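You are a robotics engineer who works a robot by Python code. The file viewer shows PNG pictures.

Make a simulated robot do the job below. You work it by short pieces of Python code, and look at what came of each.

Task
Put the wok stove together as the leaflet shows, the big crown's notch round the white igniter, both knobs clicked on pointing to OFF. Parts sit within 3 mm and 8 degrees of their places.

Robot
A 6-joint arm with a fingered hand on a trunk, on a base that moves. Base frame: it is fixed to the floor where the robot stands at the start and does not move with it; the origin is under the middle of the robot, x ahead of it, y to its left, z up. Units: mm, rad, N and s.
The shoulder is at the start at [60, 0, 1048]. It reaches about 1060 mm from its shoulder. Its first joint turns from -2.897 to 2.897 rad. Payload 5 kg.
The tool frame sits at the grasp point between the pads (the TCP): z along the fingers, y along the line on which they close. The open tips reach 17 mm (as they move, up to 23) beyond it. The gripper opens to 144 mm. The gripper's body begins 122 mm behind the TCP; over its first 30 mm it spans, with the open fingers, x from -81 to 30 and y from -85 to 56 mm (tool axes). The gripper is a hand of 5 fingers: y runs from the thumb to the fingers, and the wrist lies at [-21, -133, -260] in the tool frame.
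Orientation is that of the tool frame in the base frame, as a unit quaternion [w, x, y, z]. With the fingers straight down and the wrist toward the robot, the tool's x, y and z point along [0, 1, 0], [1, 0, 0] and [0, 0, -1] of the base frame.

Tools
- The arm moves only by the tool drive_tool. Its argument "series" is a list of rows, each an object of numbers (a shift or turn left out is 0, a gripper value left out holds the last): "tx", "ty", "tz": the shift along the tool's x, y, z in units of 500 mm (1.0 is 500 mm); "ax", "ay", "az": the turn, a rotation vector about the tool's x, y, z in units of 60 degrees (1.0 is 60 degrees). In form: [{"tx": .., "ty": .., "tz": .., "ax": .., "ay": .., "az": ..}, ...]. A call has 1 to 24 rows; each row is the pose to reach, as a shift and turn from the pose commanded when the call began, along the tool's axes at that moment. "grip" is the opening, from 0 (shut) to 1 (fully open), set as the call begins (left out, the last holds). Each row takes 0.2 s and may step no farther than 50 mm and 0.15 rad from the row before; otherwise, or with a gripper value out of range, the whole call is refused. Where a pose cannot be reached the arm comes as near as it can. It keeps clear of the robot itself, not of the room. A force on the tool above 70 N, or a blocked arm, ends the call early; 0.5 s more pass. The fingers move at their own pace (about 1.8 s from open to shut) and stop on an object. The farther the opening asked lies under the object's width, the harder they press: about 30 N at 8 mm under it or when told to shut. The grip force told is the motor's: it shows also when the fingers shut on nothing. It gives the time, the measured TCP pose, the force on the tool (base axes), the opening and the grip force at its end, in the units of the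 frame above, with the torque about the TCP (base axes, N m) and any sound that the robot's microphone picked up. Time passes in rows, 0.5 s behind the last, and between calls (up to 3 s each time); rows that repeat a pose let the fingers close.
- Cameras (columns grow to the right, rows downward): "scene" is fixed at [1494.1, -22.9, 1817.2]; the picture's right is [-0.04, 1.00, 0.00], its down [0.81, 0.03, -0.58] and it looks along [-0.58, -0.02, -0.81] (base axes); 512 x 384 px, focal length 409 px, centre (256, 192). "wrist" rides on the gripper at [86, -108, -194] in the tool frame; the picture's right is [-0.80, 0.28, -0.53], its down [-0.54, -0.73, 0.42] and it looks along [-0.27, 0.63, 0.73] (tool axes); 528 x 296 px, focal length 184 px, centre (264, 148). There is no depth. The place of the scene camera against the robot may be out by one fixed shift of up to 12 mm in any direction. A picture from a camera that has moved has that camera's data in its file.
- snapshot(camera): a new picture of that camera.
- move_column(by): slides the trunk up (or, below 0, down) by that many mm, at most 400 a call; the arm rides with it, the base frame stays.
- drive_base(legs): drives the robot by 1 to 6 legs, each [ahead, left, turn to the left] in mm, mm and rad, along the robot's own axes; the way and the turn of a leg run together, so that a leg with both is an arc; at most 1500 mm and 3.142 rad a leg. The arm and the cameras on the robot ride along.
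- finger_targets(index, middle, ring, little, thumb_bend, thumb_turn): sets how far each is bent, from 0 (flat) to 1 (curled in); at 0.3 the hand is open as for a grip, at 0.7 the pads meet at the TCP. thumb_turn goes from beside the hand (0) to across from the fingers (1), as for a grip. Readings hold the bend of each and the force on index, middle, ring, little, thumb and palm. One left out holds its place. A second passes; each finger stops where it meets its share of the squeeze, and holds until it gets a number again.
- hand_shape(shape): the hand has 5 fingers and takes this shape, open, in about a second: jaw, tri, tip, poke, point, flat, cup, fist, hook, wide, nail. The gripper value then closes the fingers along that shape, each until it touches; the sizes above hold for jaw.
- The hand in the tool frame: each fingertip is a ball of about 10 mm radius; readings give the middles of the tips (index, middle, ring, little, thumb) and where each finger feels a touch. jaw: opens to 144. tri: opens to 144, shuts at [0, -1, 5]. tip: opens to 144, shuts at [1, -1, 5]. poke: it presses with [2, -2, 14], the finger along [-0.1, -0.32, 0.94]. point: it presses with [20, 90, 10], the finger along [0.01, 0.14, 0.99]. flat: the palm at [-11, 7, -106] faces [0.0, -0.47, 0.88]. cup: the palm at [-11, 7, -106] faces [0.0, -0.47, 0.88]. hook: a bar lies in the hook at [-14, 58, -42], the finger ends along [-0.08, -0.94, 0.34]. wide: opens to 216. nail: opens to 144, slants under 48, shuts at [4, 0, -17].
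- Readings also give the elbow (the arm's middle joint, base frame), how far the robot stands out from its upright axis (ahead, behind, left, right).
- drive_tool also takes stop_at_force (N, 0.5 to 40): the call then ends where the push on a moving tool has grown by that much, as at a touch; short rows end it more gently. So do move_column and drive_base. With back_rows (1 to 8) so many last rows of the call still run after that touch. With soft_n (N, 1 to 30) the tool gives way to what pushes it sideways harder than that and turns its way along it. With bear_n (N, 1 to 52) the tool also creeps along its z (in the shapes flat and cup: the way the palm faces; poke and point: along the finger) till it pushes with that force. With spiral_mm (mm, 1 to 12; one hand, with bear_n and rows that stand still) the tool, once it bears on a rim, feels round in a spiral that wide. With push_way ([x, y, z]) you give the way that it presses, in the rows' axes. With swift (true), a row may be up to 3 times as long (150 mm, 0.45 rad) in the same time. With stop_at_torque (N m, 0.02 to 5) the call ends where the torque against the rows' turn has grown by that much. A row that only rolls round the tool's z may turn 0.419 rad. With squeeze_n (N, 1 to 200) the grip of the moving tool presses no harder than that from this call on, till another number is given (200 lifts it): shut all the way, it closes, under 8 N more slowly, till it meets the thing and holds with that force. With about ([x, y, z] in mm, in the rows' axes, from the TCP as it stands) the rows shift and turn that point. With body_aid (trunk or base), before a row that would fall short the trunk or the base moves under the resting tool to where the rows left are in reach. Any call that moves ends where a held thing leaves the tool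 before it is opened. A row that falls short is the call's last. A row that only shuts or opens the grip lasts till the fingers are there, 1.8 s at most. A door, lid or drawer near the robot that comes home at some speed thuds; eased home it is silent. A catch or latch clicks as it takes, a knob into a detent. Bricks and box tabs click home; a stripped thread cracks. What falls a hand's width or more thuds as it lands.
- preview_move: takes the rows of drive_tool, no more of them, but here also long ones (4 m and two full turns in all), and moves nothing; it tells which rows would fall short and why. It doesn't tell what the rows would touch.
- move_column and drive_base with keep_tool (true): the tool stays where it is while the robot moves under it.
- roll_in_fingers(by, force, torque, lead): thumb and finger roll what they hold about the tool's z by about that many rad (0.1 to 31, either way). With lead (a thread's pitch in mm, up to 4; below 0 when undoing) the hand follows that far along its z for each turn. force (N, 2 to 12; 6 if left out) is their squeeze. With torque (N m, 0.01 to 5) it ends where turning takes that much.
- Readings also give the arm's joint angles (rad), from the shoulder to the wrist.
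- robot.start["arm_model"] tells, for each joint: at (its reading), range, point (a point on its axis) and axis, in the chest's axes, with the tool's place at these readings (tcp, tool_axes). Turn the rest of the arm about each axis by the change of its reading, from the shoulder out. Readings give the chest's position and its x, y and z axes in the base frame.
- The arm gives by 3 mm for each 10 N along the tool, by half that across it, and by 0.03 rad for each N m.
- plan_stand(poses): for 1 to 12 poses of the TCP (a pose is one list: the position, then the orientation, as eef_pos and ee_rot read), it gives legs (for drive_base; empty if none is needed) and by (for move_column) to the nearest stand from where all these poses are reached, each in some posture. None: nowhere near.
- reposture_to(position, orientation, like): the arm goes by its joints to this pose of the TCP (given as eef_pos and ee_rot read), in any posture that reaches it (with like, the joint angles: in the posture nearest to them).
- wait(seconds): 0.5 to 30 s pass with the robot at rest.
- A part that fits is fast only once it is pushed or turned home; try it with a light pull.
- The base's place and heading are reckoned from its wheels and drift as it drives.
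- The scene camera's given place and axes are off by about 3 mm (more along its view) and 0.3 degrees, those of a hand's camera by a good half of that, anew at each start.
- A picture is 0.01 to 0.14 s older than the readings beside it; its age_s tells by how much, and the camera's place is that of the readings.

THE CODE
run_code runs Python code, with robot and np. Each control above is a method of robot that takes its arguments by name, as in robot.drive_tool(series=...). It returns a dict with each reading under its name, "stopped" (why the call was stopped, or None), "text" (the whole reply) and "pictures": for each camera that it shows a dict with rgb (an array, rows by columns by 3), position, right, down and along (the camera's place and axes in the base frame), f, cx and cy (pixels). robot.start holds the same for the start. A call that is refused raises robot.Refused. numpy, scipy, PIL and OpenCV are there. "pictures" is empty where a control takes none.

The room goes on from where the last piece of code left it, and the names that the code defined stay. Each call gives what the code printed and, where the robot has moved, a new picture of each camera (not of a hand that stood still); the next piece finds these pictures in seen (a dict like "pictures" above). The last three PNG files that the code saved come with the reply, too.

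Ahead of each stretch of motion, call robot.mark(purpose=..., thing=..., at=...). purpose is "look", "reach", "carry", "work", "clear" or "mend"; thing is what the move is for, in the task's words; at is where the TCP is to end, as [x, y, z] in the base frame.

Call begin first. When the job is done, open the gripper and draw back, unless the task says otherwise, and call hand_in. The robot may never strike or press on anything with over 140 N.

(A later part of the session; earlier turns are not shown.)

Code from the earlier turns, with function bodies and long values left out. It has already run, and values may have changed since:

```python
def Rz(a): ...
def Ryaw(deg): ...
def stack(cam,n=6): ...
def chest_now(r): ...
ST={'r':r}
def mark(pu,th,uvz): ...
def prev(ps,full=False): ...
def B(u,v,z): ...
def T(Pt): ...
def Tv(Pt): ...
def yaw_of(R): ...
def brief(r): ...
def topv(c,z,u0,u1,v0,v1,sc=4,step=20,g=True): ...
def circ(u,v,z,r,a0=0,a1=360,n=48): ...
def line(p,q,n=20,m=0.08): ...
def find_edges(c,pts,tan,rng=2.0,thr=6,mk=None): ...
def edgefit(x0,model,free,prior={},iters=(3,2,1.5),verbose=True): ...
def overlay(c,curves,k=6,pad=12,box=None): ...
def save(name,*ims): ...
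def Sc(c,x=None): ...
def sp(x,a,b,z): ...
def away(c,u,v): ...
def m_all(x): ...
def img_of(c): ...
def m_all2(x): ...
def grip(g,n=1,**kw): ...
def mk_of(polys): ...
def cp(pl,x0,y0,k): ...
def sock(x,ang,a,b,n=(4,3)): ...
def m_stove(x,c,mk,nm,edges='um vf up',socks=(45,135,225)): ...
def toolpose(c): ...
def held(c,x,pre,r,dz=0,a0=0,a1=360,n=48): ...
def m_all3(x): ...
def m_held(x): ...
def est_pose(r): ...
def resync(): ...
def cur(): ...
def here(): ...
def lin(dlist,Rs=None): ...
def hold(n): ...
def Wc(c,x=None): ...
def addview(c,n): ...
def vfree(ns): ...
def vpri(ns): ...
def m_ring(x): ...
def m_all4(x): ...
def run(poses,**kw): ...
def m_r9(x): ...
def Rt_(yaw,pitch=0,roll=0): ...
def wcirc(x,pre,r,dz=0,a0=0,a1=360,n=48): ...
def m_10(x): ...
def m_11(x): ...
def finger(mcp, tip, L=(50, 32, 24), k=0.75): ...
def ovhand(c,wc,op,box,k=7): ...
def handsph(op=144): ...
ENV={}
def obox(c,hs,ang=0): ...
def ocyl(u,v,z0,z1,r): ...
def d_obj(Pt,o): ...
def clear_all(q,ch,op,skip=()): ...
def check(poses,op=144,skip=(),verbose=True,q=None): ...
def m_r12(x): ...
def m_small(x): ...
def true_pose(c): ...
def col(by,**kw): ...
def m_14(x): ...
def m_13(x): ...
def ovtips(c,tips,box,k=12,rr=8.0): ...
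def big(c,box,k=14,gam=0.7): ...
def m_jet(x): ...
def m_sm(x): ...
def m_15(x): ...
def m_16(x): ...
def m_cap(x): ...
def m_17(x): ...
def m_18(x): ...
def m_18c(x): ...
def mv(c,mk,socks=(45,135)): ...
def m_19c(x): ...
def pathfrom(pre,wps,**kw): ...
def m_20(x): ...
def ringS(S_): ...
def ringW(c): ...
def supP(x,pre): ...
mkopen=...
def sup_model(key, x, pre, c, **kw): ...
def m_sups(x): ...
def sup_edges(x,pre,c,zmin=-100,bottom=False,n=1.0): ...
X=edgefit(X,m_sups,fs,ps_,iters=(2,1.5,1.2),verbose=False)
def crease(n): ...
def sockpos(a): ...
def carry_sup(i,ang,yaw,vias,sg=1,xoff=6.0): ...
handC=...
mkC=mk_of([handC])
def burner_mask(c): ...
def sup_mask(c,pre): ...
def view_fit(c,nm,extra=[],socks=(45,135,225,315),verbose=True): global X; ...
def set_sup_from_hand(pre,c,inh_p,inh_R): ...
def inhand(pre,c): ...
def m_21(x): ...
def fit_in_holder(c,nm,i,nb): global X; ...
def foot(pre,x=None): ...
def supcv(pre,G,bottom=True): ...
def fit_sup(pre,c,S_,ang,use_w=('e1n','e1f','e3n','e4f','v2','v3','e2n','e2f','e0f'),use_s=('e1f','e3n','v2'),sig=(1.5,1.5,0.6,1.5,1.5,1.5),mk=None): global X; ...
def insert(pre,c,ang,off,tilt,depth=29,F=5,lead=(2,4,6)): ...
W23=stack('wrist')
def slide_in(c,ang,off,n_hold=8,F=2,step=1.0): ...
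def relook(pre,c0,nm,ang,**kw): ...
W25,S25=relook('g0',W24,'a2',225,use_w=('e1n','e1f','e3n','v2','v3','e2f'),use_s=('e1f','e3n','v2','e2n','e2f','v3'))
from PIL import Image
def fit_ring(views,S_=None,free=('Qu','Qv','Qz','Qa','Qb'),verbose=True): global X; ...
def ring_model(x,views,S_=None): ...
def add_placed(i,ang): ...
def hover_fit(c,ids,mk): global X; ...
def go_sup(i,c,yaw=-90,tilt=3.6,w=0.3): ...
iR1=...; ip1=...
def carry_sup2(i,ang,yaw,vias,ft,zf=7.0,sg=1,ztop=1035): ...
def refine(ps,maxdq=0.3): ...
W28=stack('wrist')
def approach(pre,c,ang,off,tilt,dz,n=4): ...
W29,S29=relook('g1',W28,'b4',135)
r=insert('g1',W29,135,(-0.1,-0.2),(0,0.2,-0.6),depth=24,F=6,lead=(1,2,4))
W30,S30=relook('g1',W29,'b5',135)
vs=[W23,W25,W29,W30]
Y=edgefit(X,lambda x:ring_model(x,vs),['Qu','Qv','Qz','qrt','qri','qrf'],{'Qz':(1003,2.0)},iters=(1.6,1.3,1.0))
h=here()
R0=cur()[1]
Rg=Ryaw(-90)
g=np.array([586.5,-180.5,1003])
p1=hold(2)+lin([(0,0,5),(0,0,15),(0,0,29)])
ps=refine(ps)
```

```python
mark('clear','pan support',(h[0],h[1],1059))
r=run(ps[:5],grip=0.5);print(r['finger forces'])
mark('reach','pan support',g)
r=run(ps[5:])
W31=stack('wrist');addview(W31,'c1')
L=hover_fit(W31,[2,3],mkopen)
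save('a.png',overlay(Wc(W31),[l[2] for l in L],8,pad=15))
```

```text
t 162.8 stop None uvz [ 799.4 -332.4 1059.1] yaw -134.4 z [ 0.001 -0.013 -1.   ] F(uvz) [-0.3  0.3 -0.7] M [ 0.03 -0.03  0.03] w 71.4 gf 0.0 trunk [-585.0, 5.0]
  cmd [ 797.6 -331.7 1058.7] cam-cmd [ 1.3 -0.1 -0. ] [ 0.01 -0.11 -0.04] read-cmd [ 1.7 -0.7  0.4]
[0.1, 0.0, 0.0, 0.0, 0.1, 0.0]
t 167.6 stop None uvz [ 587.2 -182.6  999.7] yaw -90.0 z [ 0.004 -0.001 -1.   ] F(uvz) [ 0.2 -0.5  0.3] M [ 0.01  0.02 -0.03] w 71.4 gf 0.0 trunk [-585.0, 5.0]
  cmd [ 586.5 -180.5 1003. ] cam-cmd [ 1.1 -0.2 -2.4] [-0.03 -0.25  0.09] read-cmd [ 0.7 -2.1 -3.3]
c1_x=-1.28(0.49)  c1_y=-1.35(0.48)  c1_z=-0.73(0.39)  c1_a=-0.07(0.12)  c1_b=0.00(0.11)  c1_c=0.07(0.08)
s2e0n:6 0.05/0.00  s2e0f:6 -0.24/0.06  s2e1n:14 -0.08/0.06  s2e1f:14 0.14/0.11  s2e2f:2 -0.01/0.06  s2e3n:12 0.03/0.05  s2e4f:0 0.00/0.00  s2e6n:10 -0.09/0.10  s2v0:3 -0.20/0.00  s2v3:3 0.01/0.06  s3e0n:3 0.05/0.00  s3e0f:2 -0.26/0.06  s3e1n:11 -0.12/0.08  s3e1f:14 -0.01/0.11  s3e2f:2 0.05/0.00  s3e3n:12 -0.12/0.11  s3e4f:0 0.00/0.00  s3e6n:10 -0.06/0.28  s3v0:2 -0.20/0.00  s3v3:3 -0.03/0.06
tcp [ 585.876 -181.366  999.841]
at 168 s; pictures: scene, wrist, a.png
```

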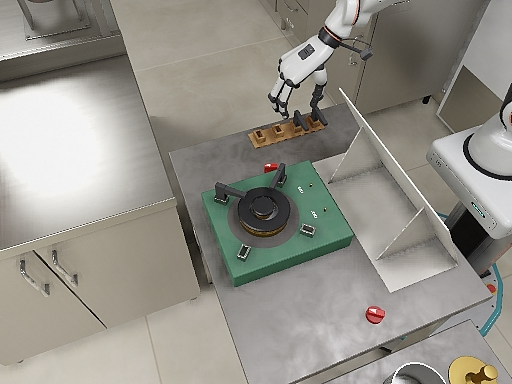

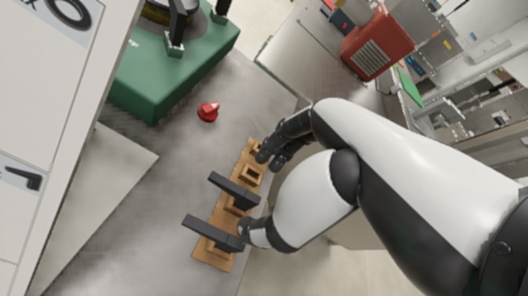

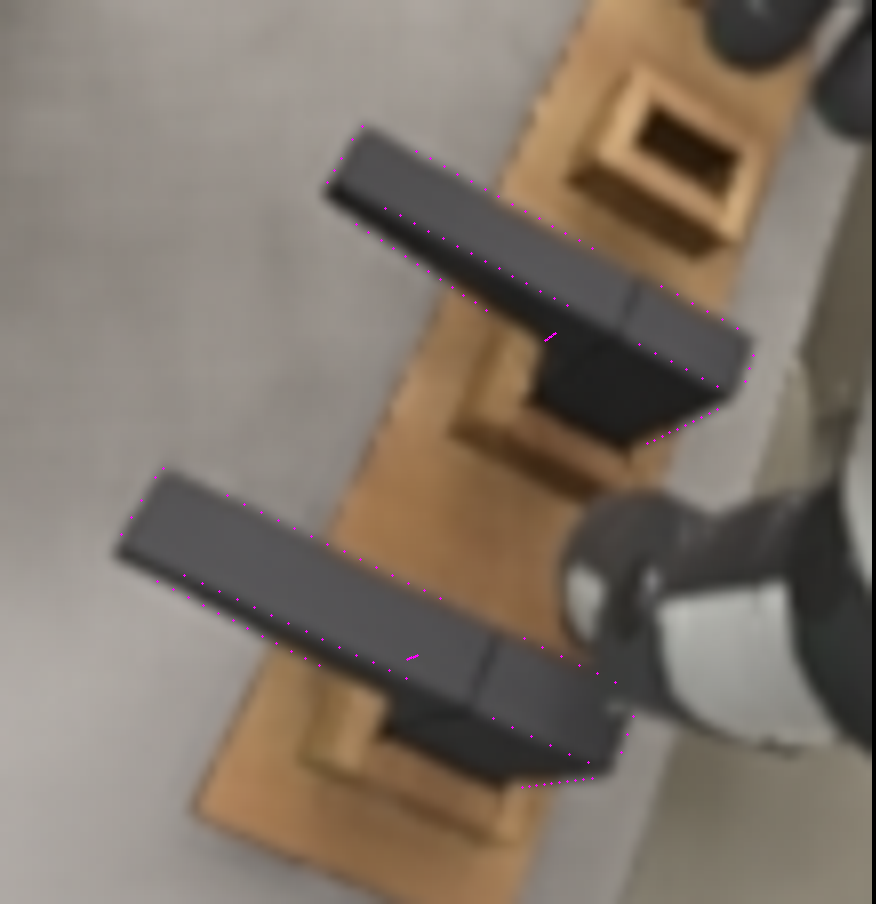

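```python
tp=[(B(586,-181,967),Rt_(-90,0,-3.6))]
qs=check(tp,32,skip=('post2','arm2'));cl=clear_all(qs[0],chest_now(ST['r']),32,('post2','arm2'))
assert min(cl.values())>6,cl
r=go_sup(2,W31)
if not r['stopped'] and max(r['finger forces'])<1:
    r=grip(0.0,squeeze_n=20)
    W32=stack('wrist');ip2,iR2,L=fit_in_holder(W32,'c2',2,[3])
    save('a.png',overlay(Wc(W32),[l[2] for l in L],8,pad=25))
```

```text
rows 1 clear ['post3 9@0', 'arm3 10@0', 'blk2 31@0', 'blk1 33@0'] max dq 0.16 err 0.0 min q6 0.62 min q2 0.3 q end [ 0.93  0.3   2.09  0.91  0.62 -1.99]
rows 8 clear ['post3 10@7', 'arm3 10@7', 'blk2 31@7', 'blk1 34@7'] max dq 0.03 err 0.0001 min q6 0.62 min q2 0.25 q end [ 0.93  0.3   2.09  0.91  0.62 -1.99]
t 169.5 stop None uvz [ 587.9 -183.8  964.6] yaw -89.8 z [-0.053  0.001 -0.999] F(uvz) [ 0.1 -0.4 -1.2] M [-0.03  0.    0.01] w 29.6 gf 0.0 trunk [-585.0, 5.0]
  cmd [ 586.1 -181.   967.2] cam-cmd [ 1.3 -0.7 -2.5] [ 0.14 -0.7   0.05] read-cmd [ 1.8 -2.8 -2.6]
[[12.9, 26.7, 5.9], [-11.7, 25.5, 5.5], [-34.6, -10.5, -79.0], [-51.5, -11.6, -88.5], [-0.1, -28.7, 5.0]] [0.0, 0.0, 0.1, 0.0, 0.1, 0.1]
t 171.0 stop None uvz [ 588.  -183.4  964.4] yaw -89.7 z [-0.053  0.001 -0.999] F(uvz) [1.  0.3 0.3] M [ 0.    0.01 -0.02] w 6.9 gf 20.1 trunk [-585.0, 5.0]
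   ['mean force: [-0.03, -0.01, 0.16]', 'touch: [[13.6, 5.7, 5.1], [-11.8, 5.6, 4.6], -, -, [0.5, -6.5, 4.4]]']
  tips [[13.0, 13.3, 6.5], [-12.0, 12.8, 5.9], [-34.3, -10.0, -83.1], [-50.4, -10.6, -91.5], [0.5, -13.5, 3.4]] ff [8.9, 8.9, 0.0, 0.0, 17.6, 0.0]
in holder [582.11, -183.11, 970.5, -0.31, 2.65, 3.42] in hand [-5.259  0.844 -5.392] [ 2.648 -0.415  0.415]
at 171 s; pictures: scene, wrist, a.png
```

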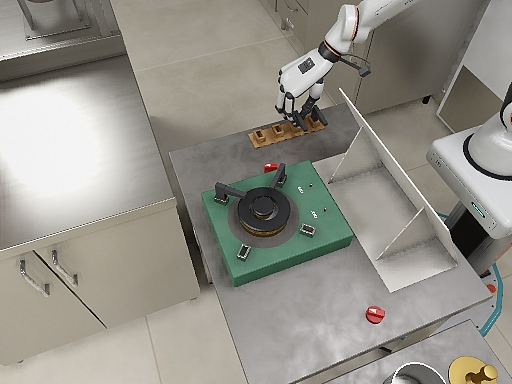

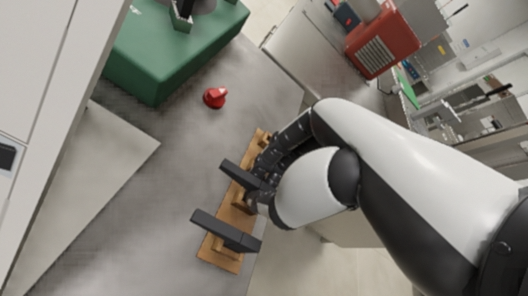

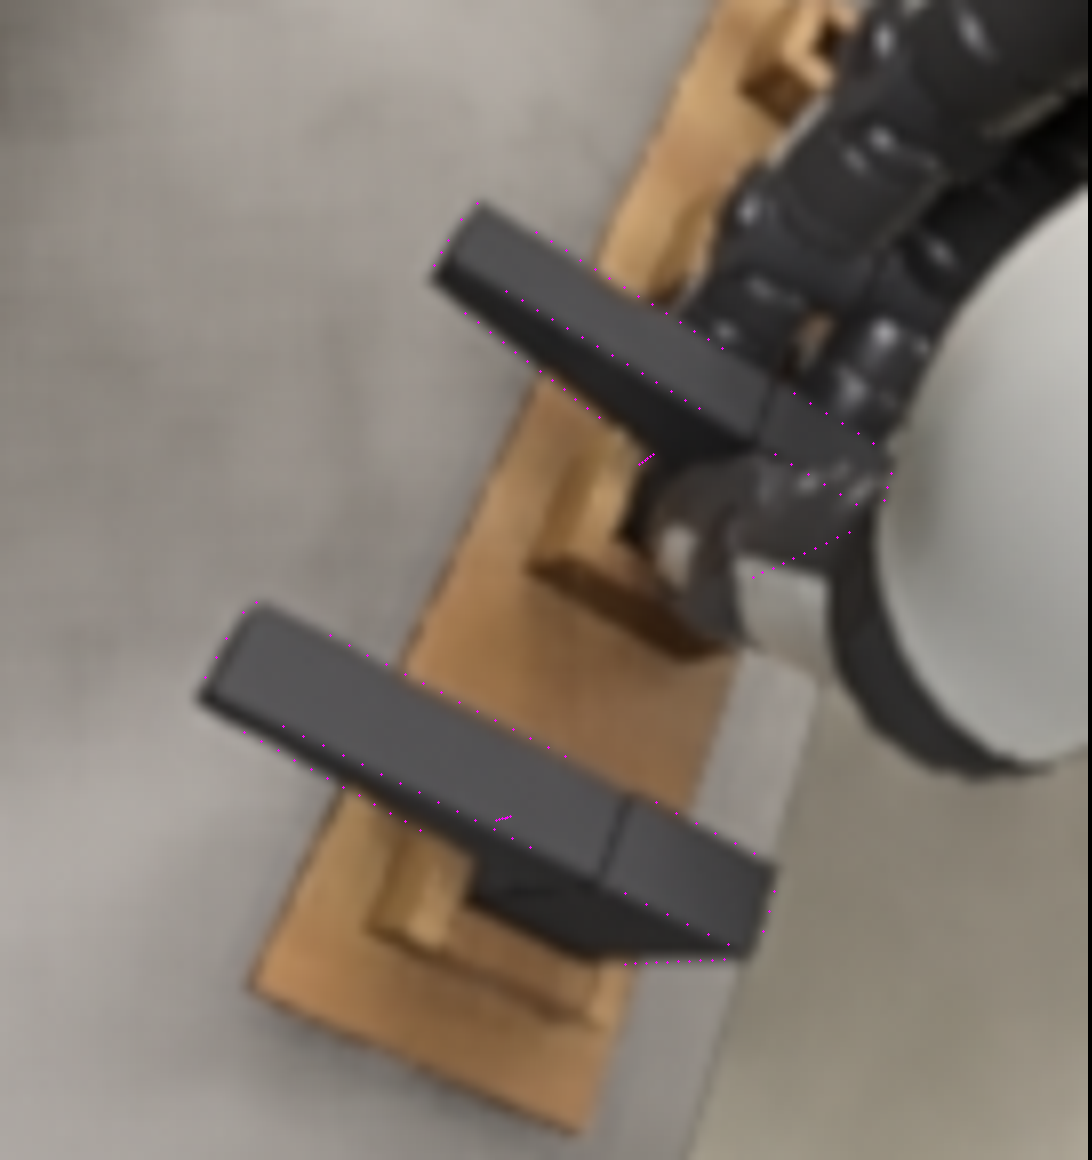

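```python
print('g2 foot',ip2+iR2@[0,0,-66]);ft=np.array([-5.3,-2.5,60.6])
c0=cur();pt,Rt=true_pose(W32);ST['cmd']=(0.6*pt+0.4*c0[0],c0[1]);print(T(pt),T(c0[0]))
for vias in ([((640,-215,1085),Ryaw(-120)),((800,-262,1090),Ryaw(-175))],[((640,-225,1100),Ryaw(-125)),((800,-300,1118),Ryaw(-185))]):
    ps,g=carry_sup2(2,45,-225,vias,ft);ps=refine(ps);print(len(ps));prev(ps)
    qs=check(ps,12,verbose=False);print(np.array(qs)[:,3].round(2))
```

```text
g2 foot [-5.727 -2.207 60.536]
[ 587.082 -182.258  964.842] [ 586.148 -181.048  967.2  ]
rows 30 clear ['post3 18@0', 'arm3 19@0', 'leaf 22@13', 'blk2 30@0'] max dq 0.49 err 0.0001 min q6 0.43 min q2 -0.06 q end [-0.18  0.67  1.28 -1.1   2.16  1.83]
foot clear [(-6.0, 'sock45'), (11.0, 'stove'), (17.0, 'blk2'), (30.0, 'stem1'), (34.0, 'burner')]
tip clear [(35.0, 'smallcrown'), (44.0, 'A1'), (44.0, 'burner')]
[ 578. -179.  953.] [ 587. -184.  983.] [ 600. -191.  994.] [ 614. -198. 1005.] [ 627. -205. 1016.] [ 643. -212. 1024.] [ 663. -217. 1025.] [ 684. -223. 1026.] [ 705. -229. 1026.] [ 725. -234. 1027.] [ 746. -240. 1028.] [ 767. -246. 1028.] [ 788. -252. 1029.] [ 809. -260. 1029.] [ 830. -269. 1027.] [ 851. -279. 1026.] [ 872. -288. 1024.] [ 893. -298. 1022.] [ 914. -308. 1021.] [ 936. -318. 1019.] [ 952. -326. 1015.] [ 956. -328. 1005.] [ 956. -328. 1000.] [ 956. -328.  996.] [ 956. -328.  994.] [ 956. -328.  993.] 
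34
every row is in reach
[ 0.9   0.88  0.85  0.81  0.75  0.67  0.62  0.51  0.42  0.32  0.19  0.04 -0.13 -0.31 -0.47 -0.61 -0.82 -0.94 -1.02 -1.06 -1.09 -1.1  -1.11 -1.11
 -1.11 -1.12 -1.12 -1.13 -1.14 -1.13 -1.12 -1.11 -1.11 -1.1 ]
rows 30 clear ['post3 18@0', 'arm3 19@0', 'blk2 30@0', 'blk1 39@0'] max dq 0.43 err 0.0001 min q6 0.46 min q2 -0.04 q end [-0.18  0.67  1.28 -1.1   2.16  1.83]
foot clear [(-6.0, 'sock45'), (11.0, 'stove'), (17.0, 'blk2'), (18.0, 'A1'), (18.0, 'P1')]
tip clear [(35.0, 'smallcrown'), (44.0, 'burner'), (52.0, 'A1')]
[ 578. -179.  953.] [ 585. -184.  983.] [ 597. -192.  996.] [ 609. -200. 1009.] [ 620. -208. 1021.] [ 632. -216. 1034.] [ 648. -225. 1040.] [ 667. -233. 1043.] [ 686. -241. 1045.] [ 705. -250. 1047.] [ 724. -258. 1049.] [ 743. -267. 1051.] [ 762. -276. 1053.] [ 781. -285. 1055.] [ 801. -293. 1056.] [ 826. -300. 1051.] [ 852. -305. 1045.] [ 878. -311. 1038.] [ 905. -316. 1031.] [ 931. -322. 1024.] [ 952. -327. 1016.] [ 956. -328. 1005.] [ 956. -328. 1000.] [ 956. -328.  996.] [ 956. -328.  994.] [ 956. -328.  993.] 
34
every row is in reach
[ 0.9   0.88  0.85  0.81  0.75  0.67  0.61  0.49  0.4   0.29  0.17  0.03 -0.12 -0.27 -0.42 -0.55 -0.76 -0.89 -0.98 -1.03 -1.07 -1.1  -1.12 -1.13
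 -1.14 -1.14 -1.15 -1.15 -1.15 -1.13 -1.12 -1.11 -1.11 -1.1 ]
at 171 s; pictures: scene, wrist
```

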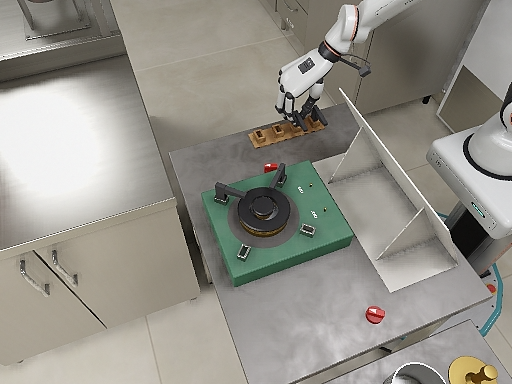

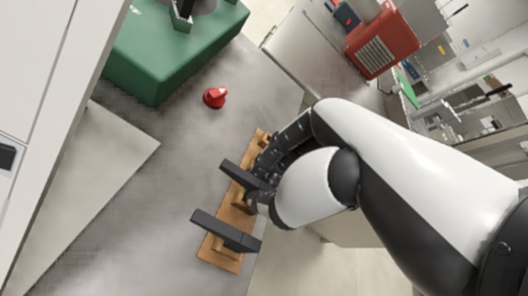

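```python
h=here();R0=cur()[1];Rg=Ryaw(-225);g=sockpos(45)-Tv(Rg@ft)+[0,0,8]
p1=lin([(0,0,z) for z in(3,9,17,28,44,62)])
p2=pathfrom(p1,[((640,-220,1098),Ryaw(-122)),((800,-283,1114),Ryaw(-182)),((g[0],g[1],g[2]+22),Rg)],step=44,astep=0.146,rad=28,ease=False)[len(p1):]
p2+=[(B(g[0],g[1],g[2]+z),Rg) for z in(12,6,2,0)]
ps=refine(p1+p2,0.42);print(len(ps),len(p1),len(p2));check(ps,12)
fp=np.array([T(p_+R_@ft) for p_,R_ in ps[6:]]);print('foot clear',sorted([(round(float(d_obj(fp,o).min()-13),0),n) for n,o in ENV.items()])[:5])
assert len(ps)-6<=24 and prev(ps)
mark('carry','pan support',g)
r=run(ps[:6]);assert not r['stopped']
r=run(ps[6:]);print(r['fingertips'],r['finger forces'])
W33=stack('wrist');S33=stack('scene',8)
addview(W33,'c3');set_sup_from_hand('g2',W33,ip2,iR2)
Image.fromarray(W33['rgb']).resize((1584,888),Image.BICUBIC).save('w.png')
```

```text
30 6 21
rows 30 clear ['post3 18@0', 'arm3 19@0', 'blk2 30@0', 'leaf 36@16'] max dq 0.4 err 0.0001 min q6 0.46 min q2 -0.05 q end [-0.18  0.67  1.28 -1.11  2.16  1.83]
foot clear [(-5.0, 'sock45'), (12.0, 'stove'), (29.0, 'A1'), (29.0, 'P1'), (32.0, 'burner')]
every row is in reach
t 172.7 stop None uvz [ 587.5 -183.1 1028.3] yaw -89.8 z [-0.055  0.002 -0.998] F(uvz) [-0.1  0.5 -2.1] M [ 0.03  0.01 -0.01] w 5.9 gf 20.4 trunk [-585.0, 5.0]
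   ['touch: [[13.0, 5.4, 4.4], [-13.5, 4.7, 4.8], -, -, [-0.2, -5.4, 5.3]]']
  cmd [ 586.7 -181.8 1027.8] cam-cmd [1.  0.7 1.5] [ 0.06 -0.59 -0.  ] read-cmd [ 0.8 -1.3  0.5]
t 178.5 stop None uvz [ 948.5 -329.1 1056.9] yaw 135.2 z [ 0.003  0.005 -1.   ] F(uvz) [-0.8 -0.3 -2.5] M [ 0.06 -0.03  0.04] w 5.9 gf 20.0 trunk [-585.0, 5.0]
   ['touch: [[10.9, 4.8, 5.5], [-12.4, 5.3, 5.1], -, -, [-1.3, -7.3, 5.0]]']
  cmd [ 950.1 -329.5 1054.8] cam-cmd [-0.5 -0.3  2.2] [ 0.21 -0.11  0.06] read-cmd [-1.6  0.4  2.1]
[[12.8, 12.8, 5.8], [-12.9, 13.0, 6.4], [-35.9, -6.0, -93.0], [-52.2, -8.1, -99.7], [-1.3, -15.4, 4.1]] [9.1, 9.6, 0.0, 0.1, 18.8, 0.0]
at 179 s; pictures: scene, wrist, w.png
```

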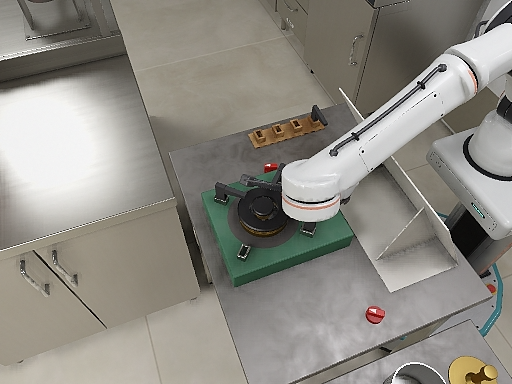

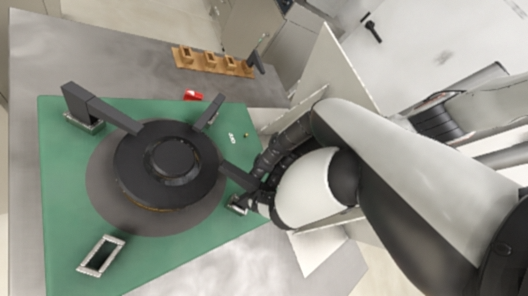

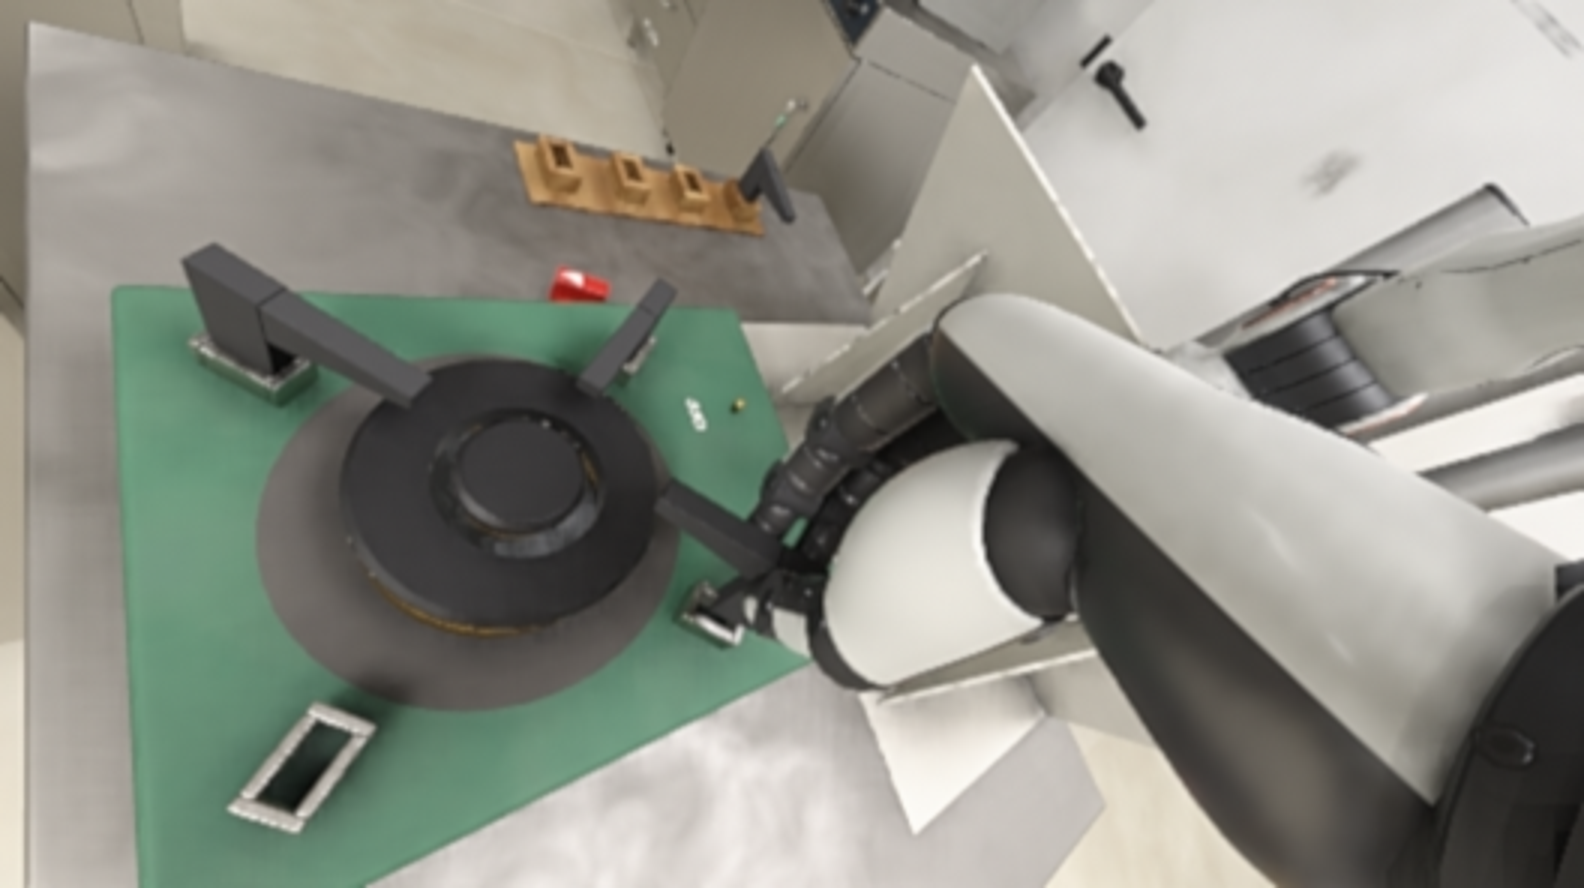

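```python
L=view_fit(W33,'c3',sup_mask(W33,'g2'))
ipa,iRa=inhand('g1',W29) if False else (np.array([-5.26,-0.5,-5.4]),None)
set_sup_from_hand('g2',W33,ip2,iR2)
print('tcp',T(true_pose(W33)[0]),'foot by hand',Rz(np.radians(45+180)).T@(foot('g2')-sockpos(45)))
save('b.png',overlay(Wc(W33),[l[2] for l in L],6,pad=10))
fit_sup('g2',W33,None,45)
ip,iR=inhand('g2',W33);print('in hand',ip,'foot',ip+iR@[0,0,-66])
```

```text
c3_x=-0.22(0.48)  c3_y=1.71(0.49)  c3_z=0.48(0.34)  c3_a=-0.02(0.10)  c3_b=-0.01(0.10)  c3_c=-0.02(0.04)
disc:38 0.09/0.11  ko45:5 0.04/0.13  ki45:5 -0.09/0.13  ko135:2 -0.05/0.00  ki135:0 0.00/0.00  ko225:1 -0.56/0.00  ki225:0 0.00/0.00  ko315:14 -0.10/0.13  ki315:14 0.05/0.17
tcp [ 950.162 -328.128 1057.453] foot by hand [-1.659 -1.292 10.714]
g2u=954.37(0.78)  g2v=-323.97(0.74)  g2z=1062.82(0.58)  g2t=-134.80(0.87)  g2a=2.75(0.90)  g2b=1.47(1.12)
we0f:0 0.00/0.00  we1n:0 0.00/0.00  we1f:12 0.00/0.06  we2f:0 0.00/0.00  we3n:10 0.00/0.06  we4f:7 0.01/0.06  wv3:0 0.00/0.00
foot [ 957.807 -325.003  996.922] socket [ 955.634 -327.524  986.223] offset along/across/up [-3.32  -0.246 10.699]
in hand [-5.937 -0.037 -5.35 ] foot [-7.387 -3.255 60.556]
at 179 s; pictures: b.png, a.png
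```

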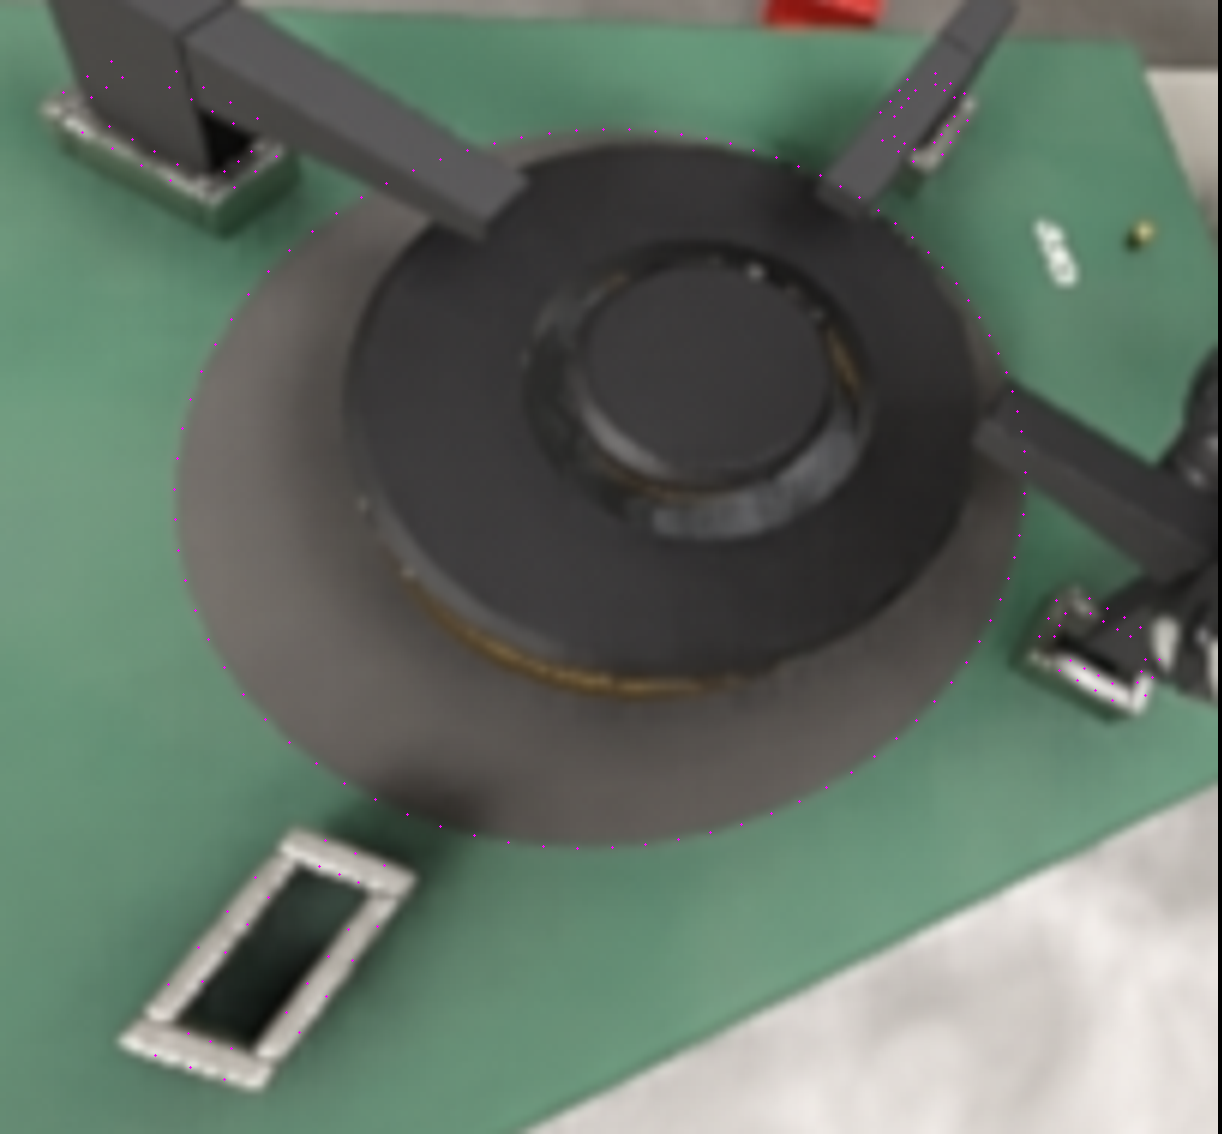

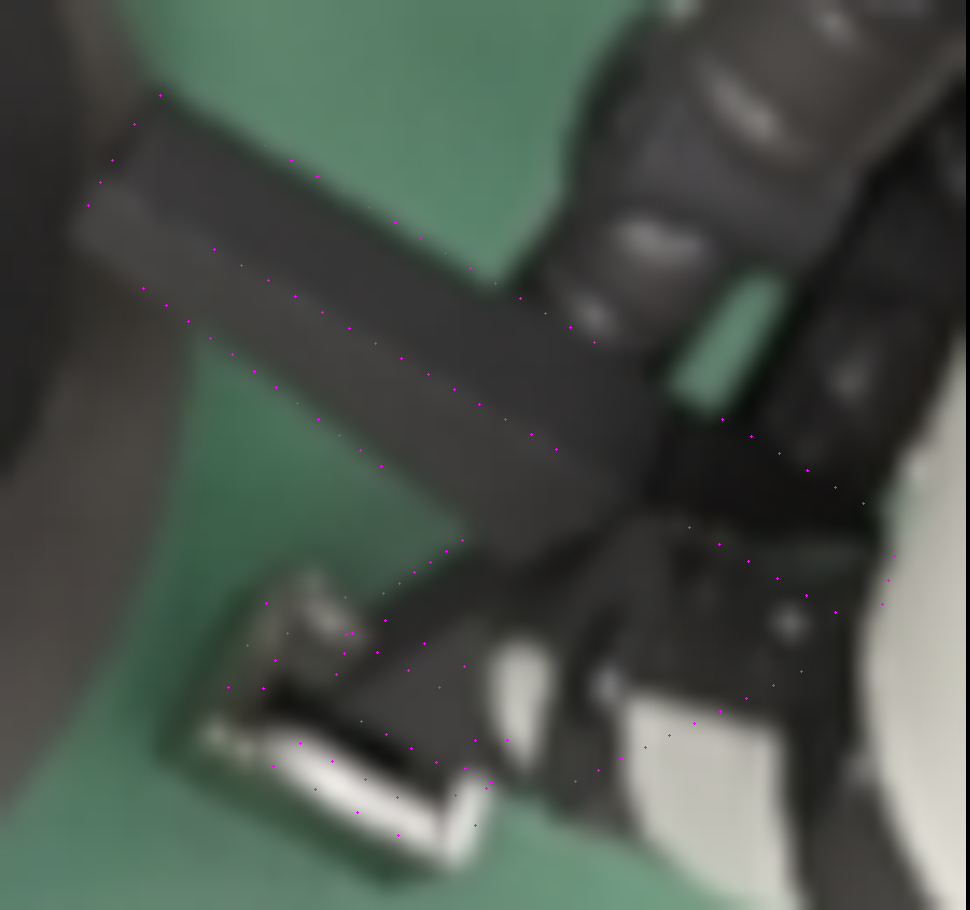

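```python
def gam(c,g=0.55):
    d=dict(c);f=255*(np.clip(c['f32'],0,255)/255)**g;d['f32']=f.astype(np.float32);d['rgb']=np.clip(f+.5,0,255).astype(np.uint8);return d
Wg=gam(stack('wrist',16));Wg['nm']='c3'
G=Wc(Wg)
im=overlay(G,supcv('g2',G)+[sock(X,45,X['ka'],X['kb']),sock(X,45,X['kc'],X['kd'])],22,box=(214,155,270,220))
im0=np.array(Image.fromarray(np.clip((Wg['f32']-50)*2.2,0,255).astype(np.uint8)).crop((214,155,270,220)).resize((56*22,65*22),Image.BICUBIC))
save('a.png',im0[:,:900],im[:,:900])
```

```text
at 179 s; pictures: a.png
```

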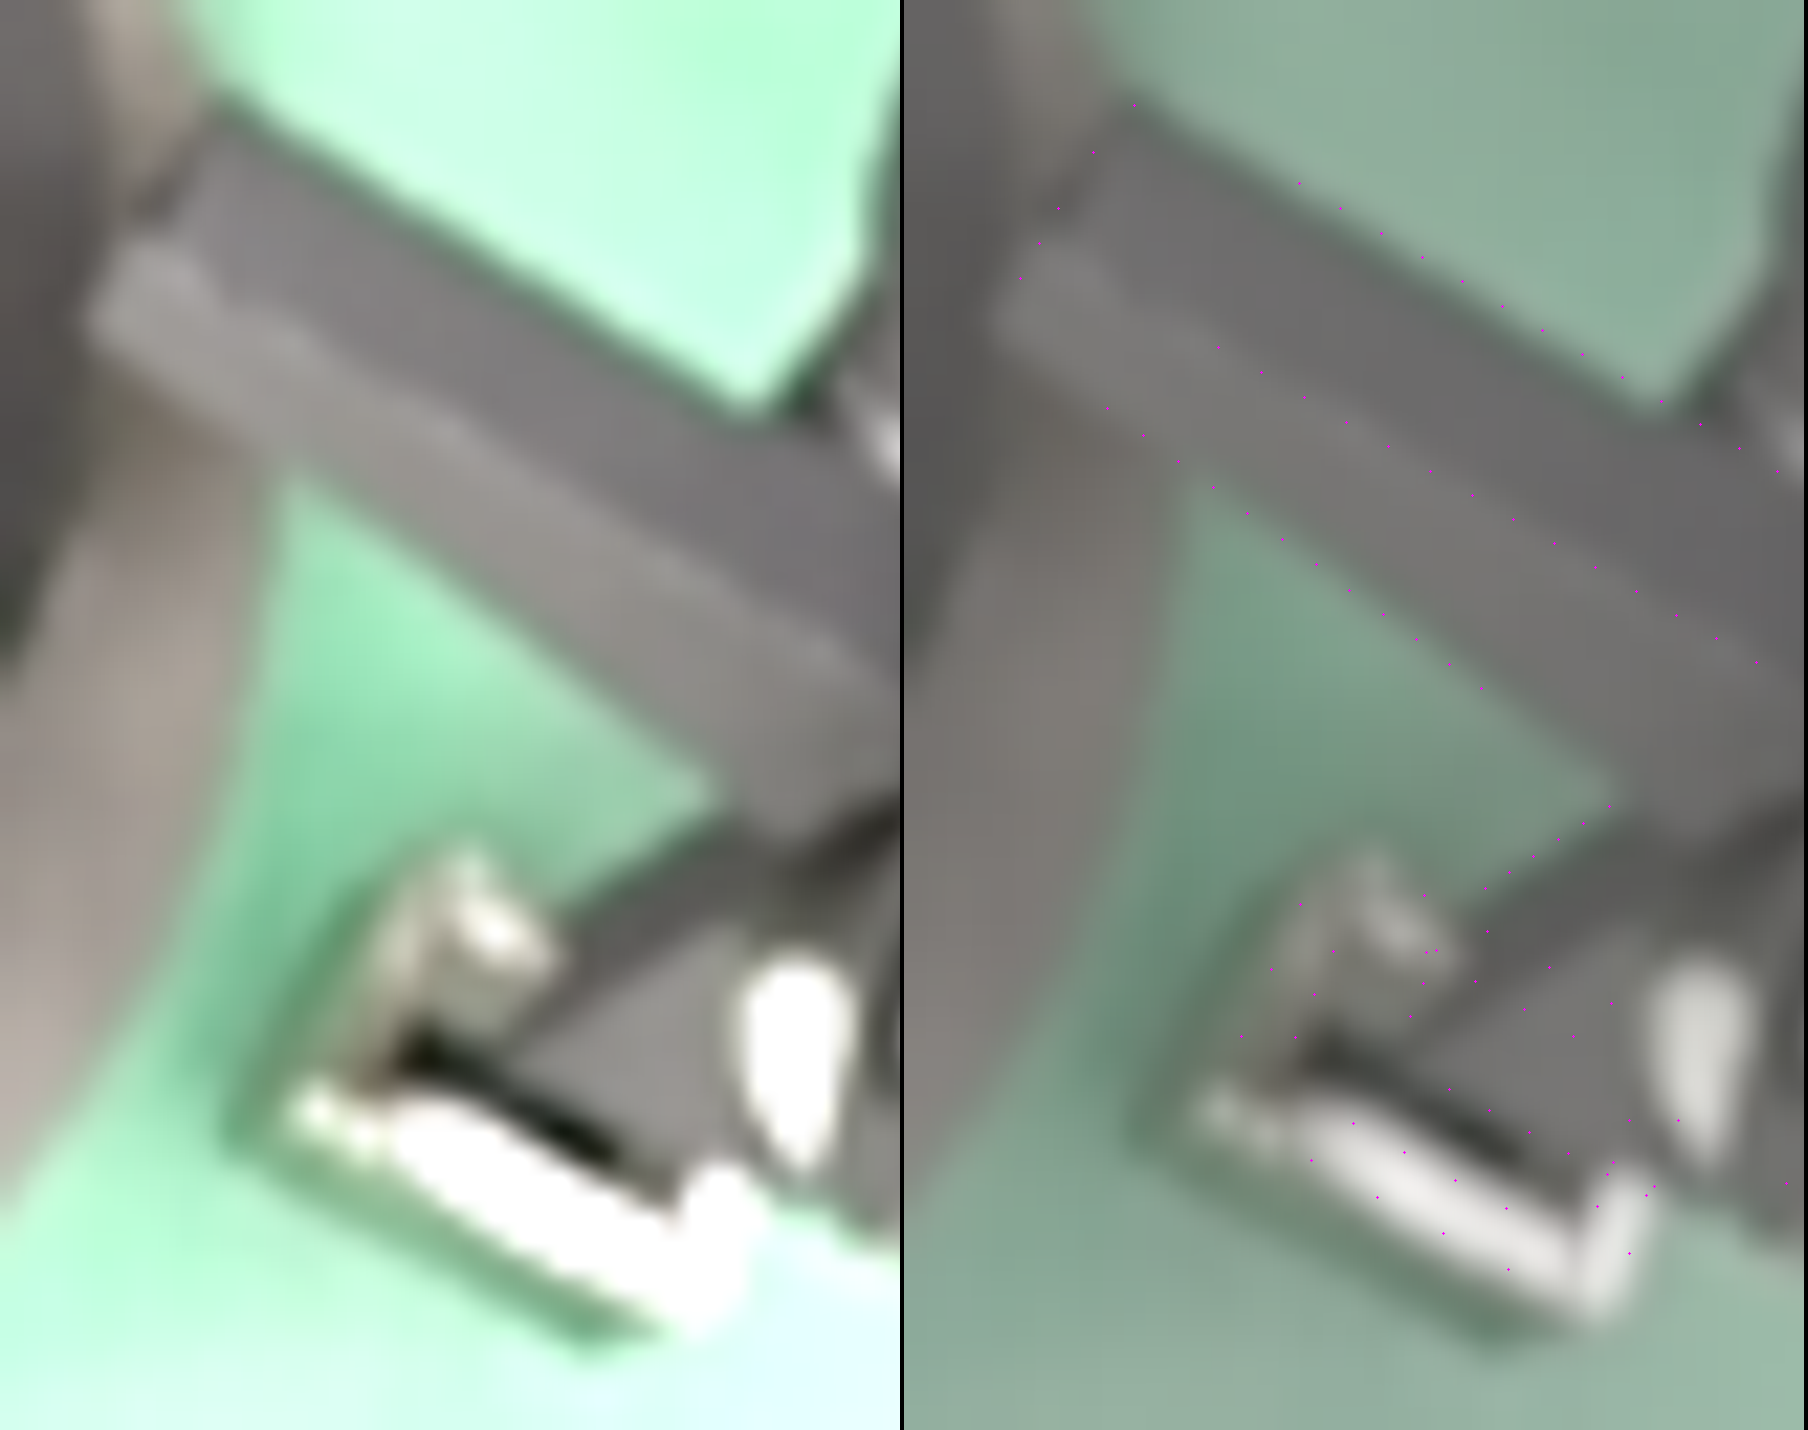

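```python
def boost(c,k=2.0):
    d=dict(c);d['f32']=c['f32']*k;d['rgb']=np.clip(255*(np.clip(c['f32'],0,255)/255)**0.6,0,255).astype(np.uint8);return d
def fit_sup2(pre,c,ang,S_=None,sig=(1.5,1.5,0.6,1.5,1.5,1.5),use_w=('e1n','e1f','e3n','e4f','e2n','e2f','e0f','v2'),extra=('e4n','e5n'),k=2.0,show=True):
    global X
    cb=boost(c,k);key=(pre,c['nm'],'2');mk=mkC+1.5
    def m(x):
        G=Wc(cb,x);L=[('w'+k_,G,cv,mk) for k_,cv in sup_model(key+('w',),x,pre,G,bottom=True,n=1.3) if k_ in use_w]
        o,R=supP(x,pre);w=x['sw'];hp=x['spw']/2;H=x['sH'];sy=1 if (R.T@(T(G['position'])-o))[1]>0 else -1
        f3=lambda a,b:o+R@np.array([a,sy*w,b])
        if 'e4n' in extra:L+=[('e4n',G,line(f3(hp,-H+4),f3(hp,-H+24),6,0.0),None)]
        if 'e5n' in extra:L+=[('e5n',G,line(f3(hp-2.5,-H),f3(hp-12,-H),5,0.0),None)]
        if S_ is not None:
            S=Sc(S_,x);L+=[('s'+k_,S,cv,None) for k_,cv in sup_model(key+('s',),x,pre,S,bottom=True,n=0.7) if k_ in('e1f','e3n','v2')]
        return L
    X=edgefit(X,m,[pre+k_ for k_ in'uvztab'],{pre+k_:(X[pre+k_],s) for k_,s in zip('uvztab',sig)},iters=(1.3,1.0,0.8))
    f=foot(pre);s_=sockpos(ang);d=Rz(np.radians(ang+180)).T@(f-s_)
    print('foot',f,'offset along/across/up',d)
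    if show:save('a.png',overlay(Wc(cb),[l[2] for l in m(X) if l[0][0]!='s']+[sock(X,ang,X['ka'],X['kb']),sock(X,ang,X['kc'],X['kd'])],16,pad=5))
    return d
W33b=stack('wrist',16);W33b['nm']='c3'
d=fit_sup2('g2',W33b,45)
ip,iR=inhand('g2',W33);print('in hand',ip,'foot',ip+iR@[0,0,-66])
```

```text
g2u=953.35(0.30)  g2v=-323.97(0.39)  g2z=1062.93(0.57)  g2t=-134.64(0.43)  g2a=3.52(0.29)  g2b=2.58(0.46)
we0f:0 0.00/0.00  we1n:18 -0.10/0.15  we1f:12 0.09/0.10  we2f:2 -0.14/0.13  we3n:14 -0.05/0.08  we4f:7 -0.17/0.13  e4n:5 -0.46/0.01  e5n:5 0.09/0.06
foot [ 958.319 -324.712  997.122] offset along/across/up [-3.887 -0.09  10.9  ]
in hand [-5.21   0.687 -5.458] foot [-7.955 -3.411 60.358]
at 179 s; pictures: a.png
```

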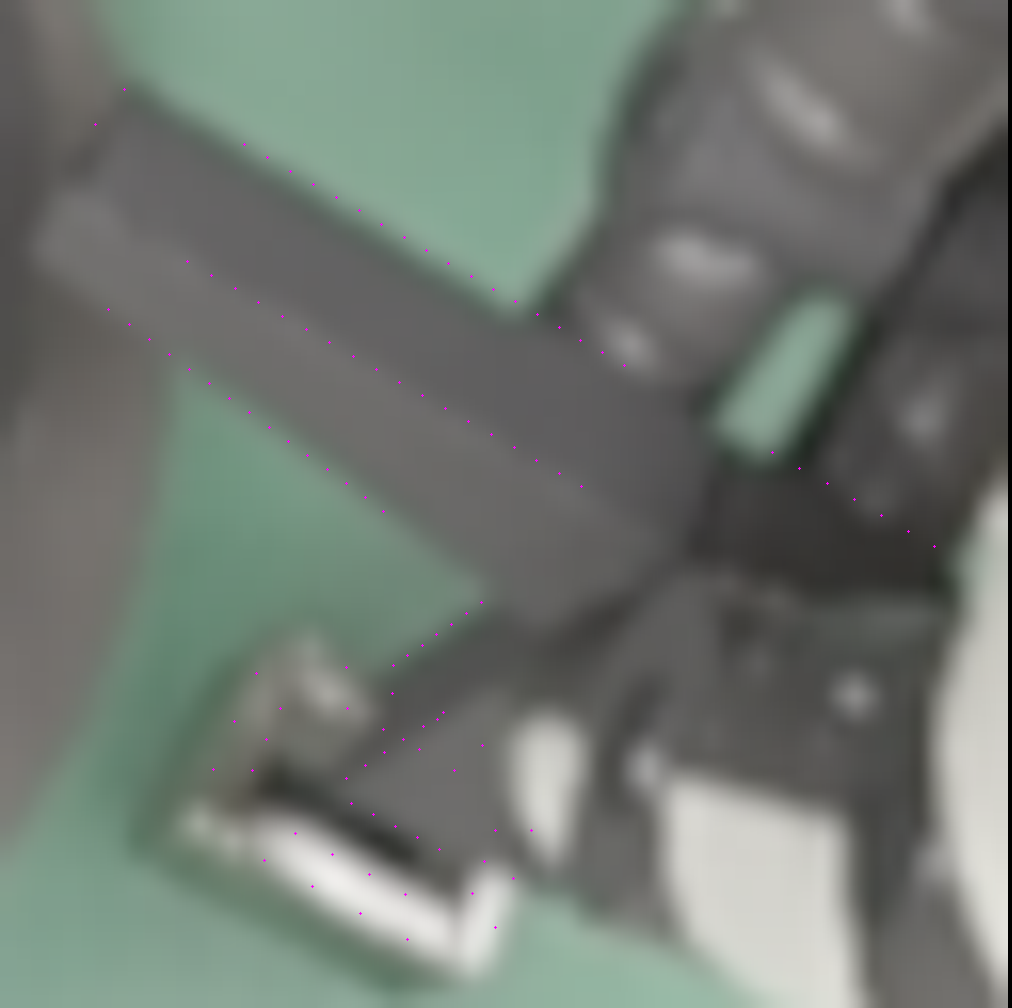

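```python
def relook2(pre,c0,nm,ang,scene=False,**kw):
    ip,iR=inhand(pre,c0);c=stack('wrist',12);S_=stack('scene',8) if scene else None
    addview(c,nm);set_sup_from_hand(pre,c,ip,iR);view_fit(c,nm,sup_mask(c,pre),verbose=False);set_sup_from_hand(pre,c,ip,iR)
    print('tcp',T(true_pose(c)[0]),'foot by hand',Rz(np.radians(ang+180)).T@(foot(pre)-sockpos(ang)),[round(X[pre+k],2) for k in'tab'])
    d=fit_sup2(pre,c,ang,S_,sig=(0.8,0.8,0.4,0.8,0.8,0.8),**kw);return c,d
mark('carry','pan support',(952,-332,1030))
r=approach('g2',W33,45,(-3.6,-0.15),(2.9,1.8,0.4),7.5,n=5)
W34,d=relook2('g2',W33,'c4',45)
```

```text
t 180.0 stop None uvz [ 950.8 -332.6 1049.8] yaw 135.0 z [-0.051  0.011 -0.999] F(uvz) [-0.3 -0.3 -2.8] M [0.04 0.01 0.01] w 5.9 gf 20.4 trunk [-585.0, 5.0]
   ['touch: [[11.6, 4.8, 5.3], [-13.5, 4.4, 5.0], -, -, [-1.4, -7.1, 5.1]]']
  cmd [ 951.2 -331.6 1050.3] cam-cmd [ 0.5 -2.6 -1. ] [-0.32 -0.22  0.26] read-cmd [-0.4 -1.1 -0.5]
tcp [ 950.753 -332.101 1050.608] foot by hand [0.443 0.496 3.734] [np.float64(-134.93), np.float64(0.99), np.float64(0.76)]
g2u=954.48(0.39)  g2v=-327.70(0.42)  g2z=1055.93(0.38)  g2t=-134.95(0.46)  g2a=2.07(0.53)  g2b=0.50(0.61)
we0f:0 0.00/0.00  we1n:18 -0.06/0.16  we1f:13 0.10/0.14  we2f:0 0.00/0.00  we3n:13 0.02/0.09  we4f:7 -0.23/0.13  e4n:6 -0.33/0.16  e5n:0 0.00/0.00
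foot [ 956.572 -328.977  989.98 ] offset along/across/up [0.364 1.69  3.757]
at 180 s; pictures: scene, wrist, a.png
```

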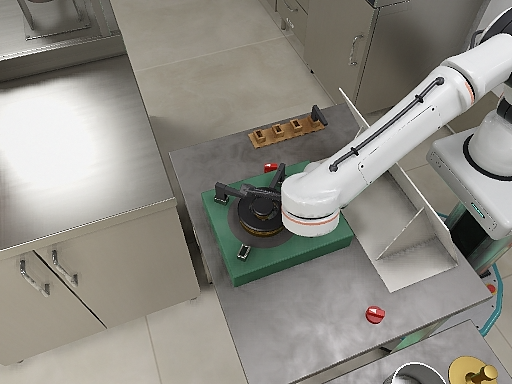

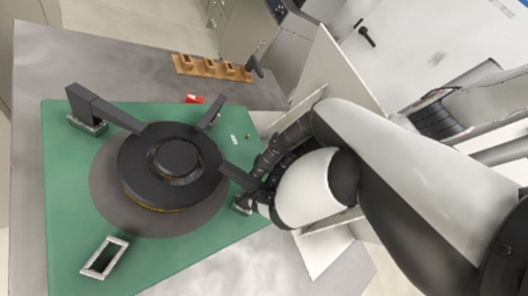

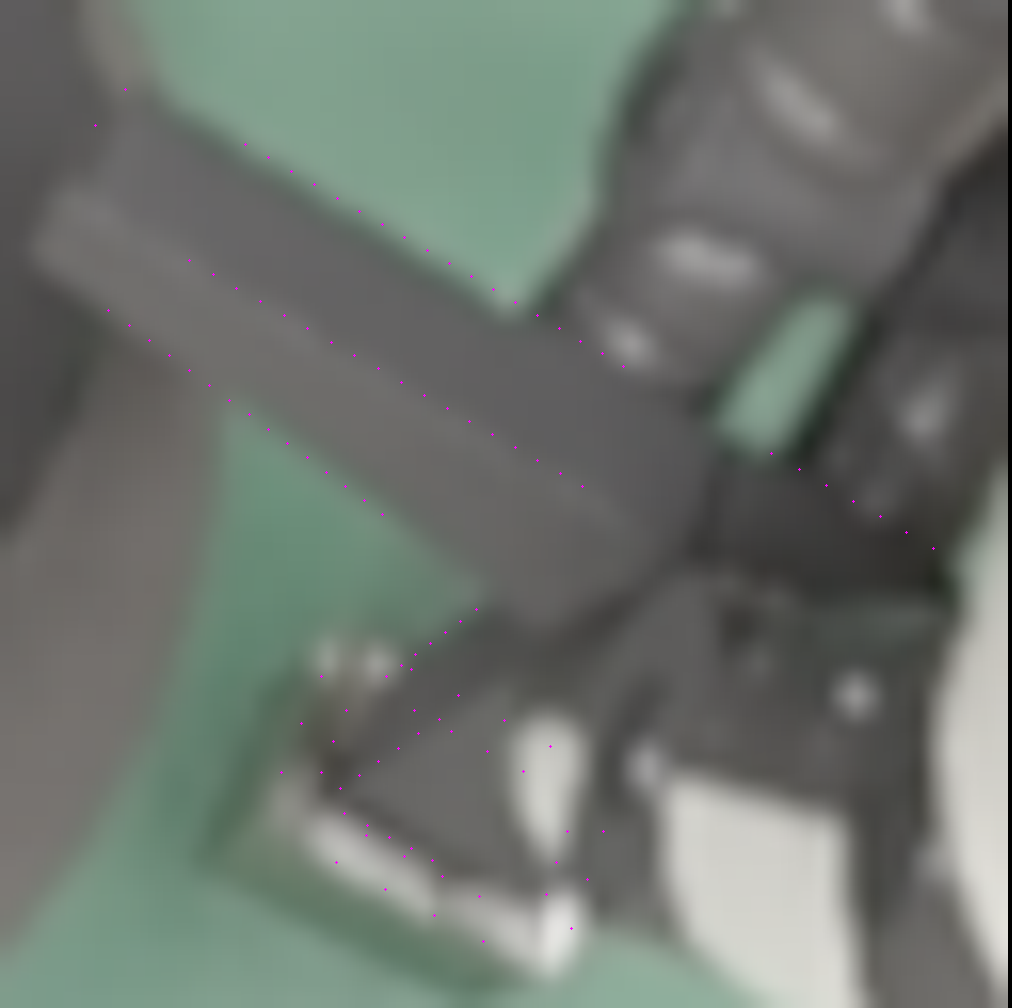

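```python
set_sup_from_hand('g2',W34,ip,iR)
r=insert('g2',W34,45,(0.55,0.5),(0.4,0.2,0.1),depth=24,F=6,lead=(0.7,1.5,3))
```

```text
t 183.1 stop None uvz [ 951.3 -332.8 1028. ] yaw 134.4 z [-0.062  0.018 -0.998] F(uvz) [-0.6  0.9  2.1] M [-0.   -0.01  0.05] w 6.0 gf 19.9 trunk [-585.0, 5.0]
   ['touch: [[12.1, 5.5, 4.8], [-12.7, 4.7, 4.9], -, -, [-0.9, -6.8, 3.6]]']
  cmd [ 951.2 -331.5 1027.6] cam-cmd [ 1.7 -0.2  1. ] [ 0.15  0.1  -0.4 ] read-cmd [ 0.  -1.3  0.4]
[[12.8, 12.8, 5.8], [-12.6, 12.6, 4.6], [-35.9, -6.0, -93.0], [-52.2, -8.1, -99.7], [-1.3, -15.4, 4.1]] [9.5, 10.8, 0.1, 0.1, 19.6, 0.0] went down 23.0
at 183 s; pictures: scene, wrist
```

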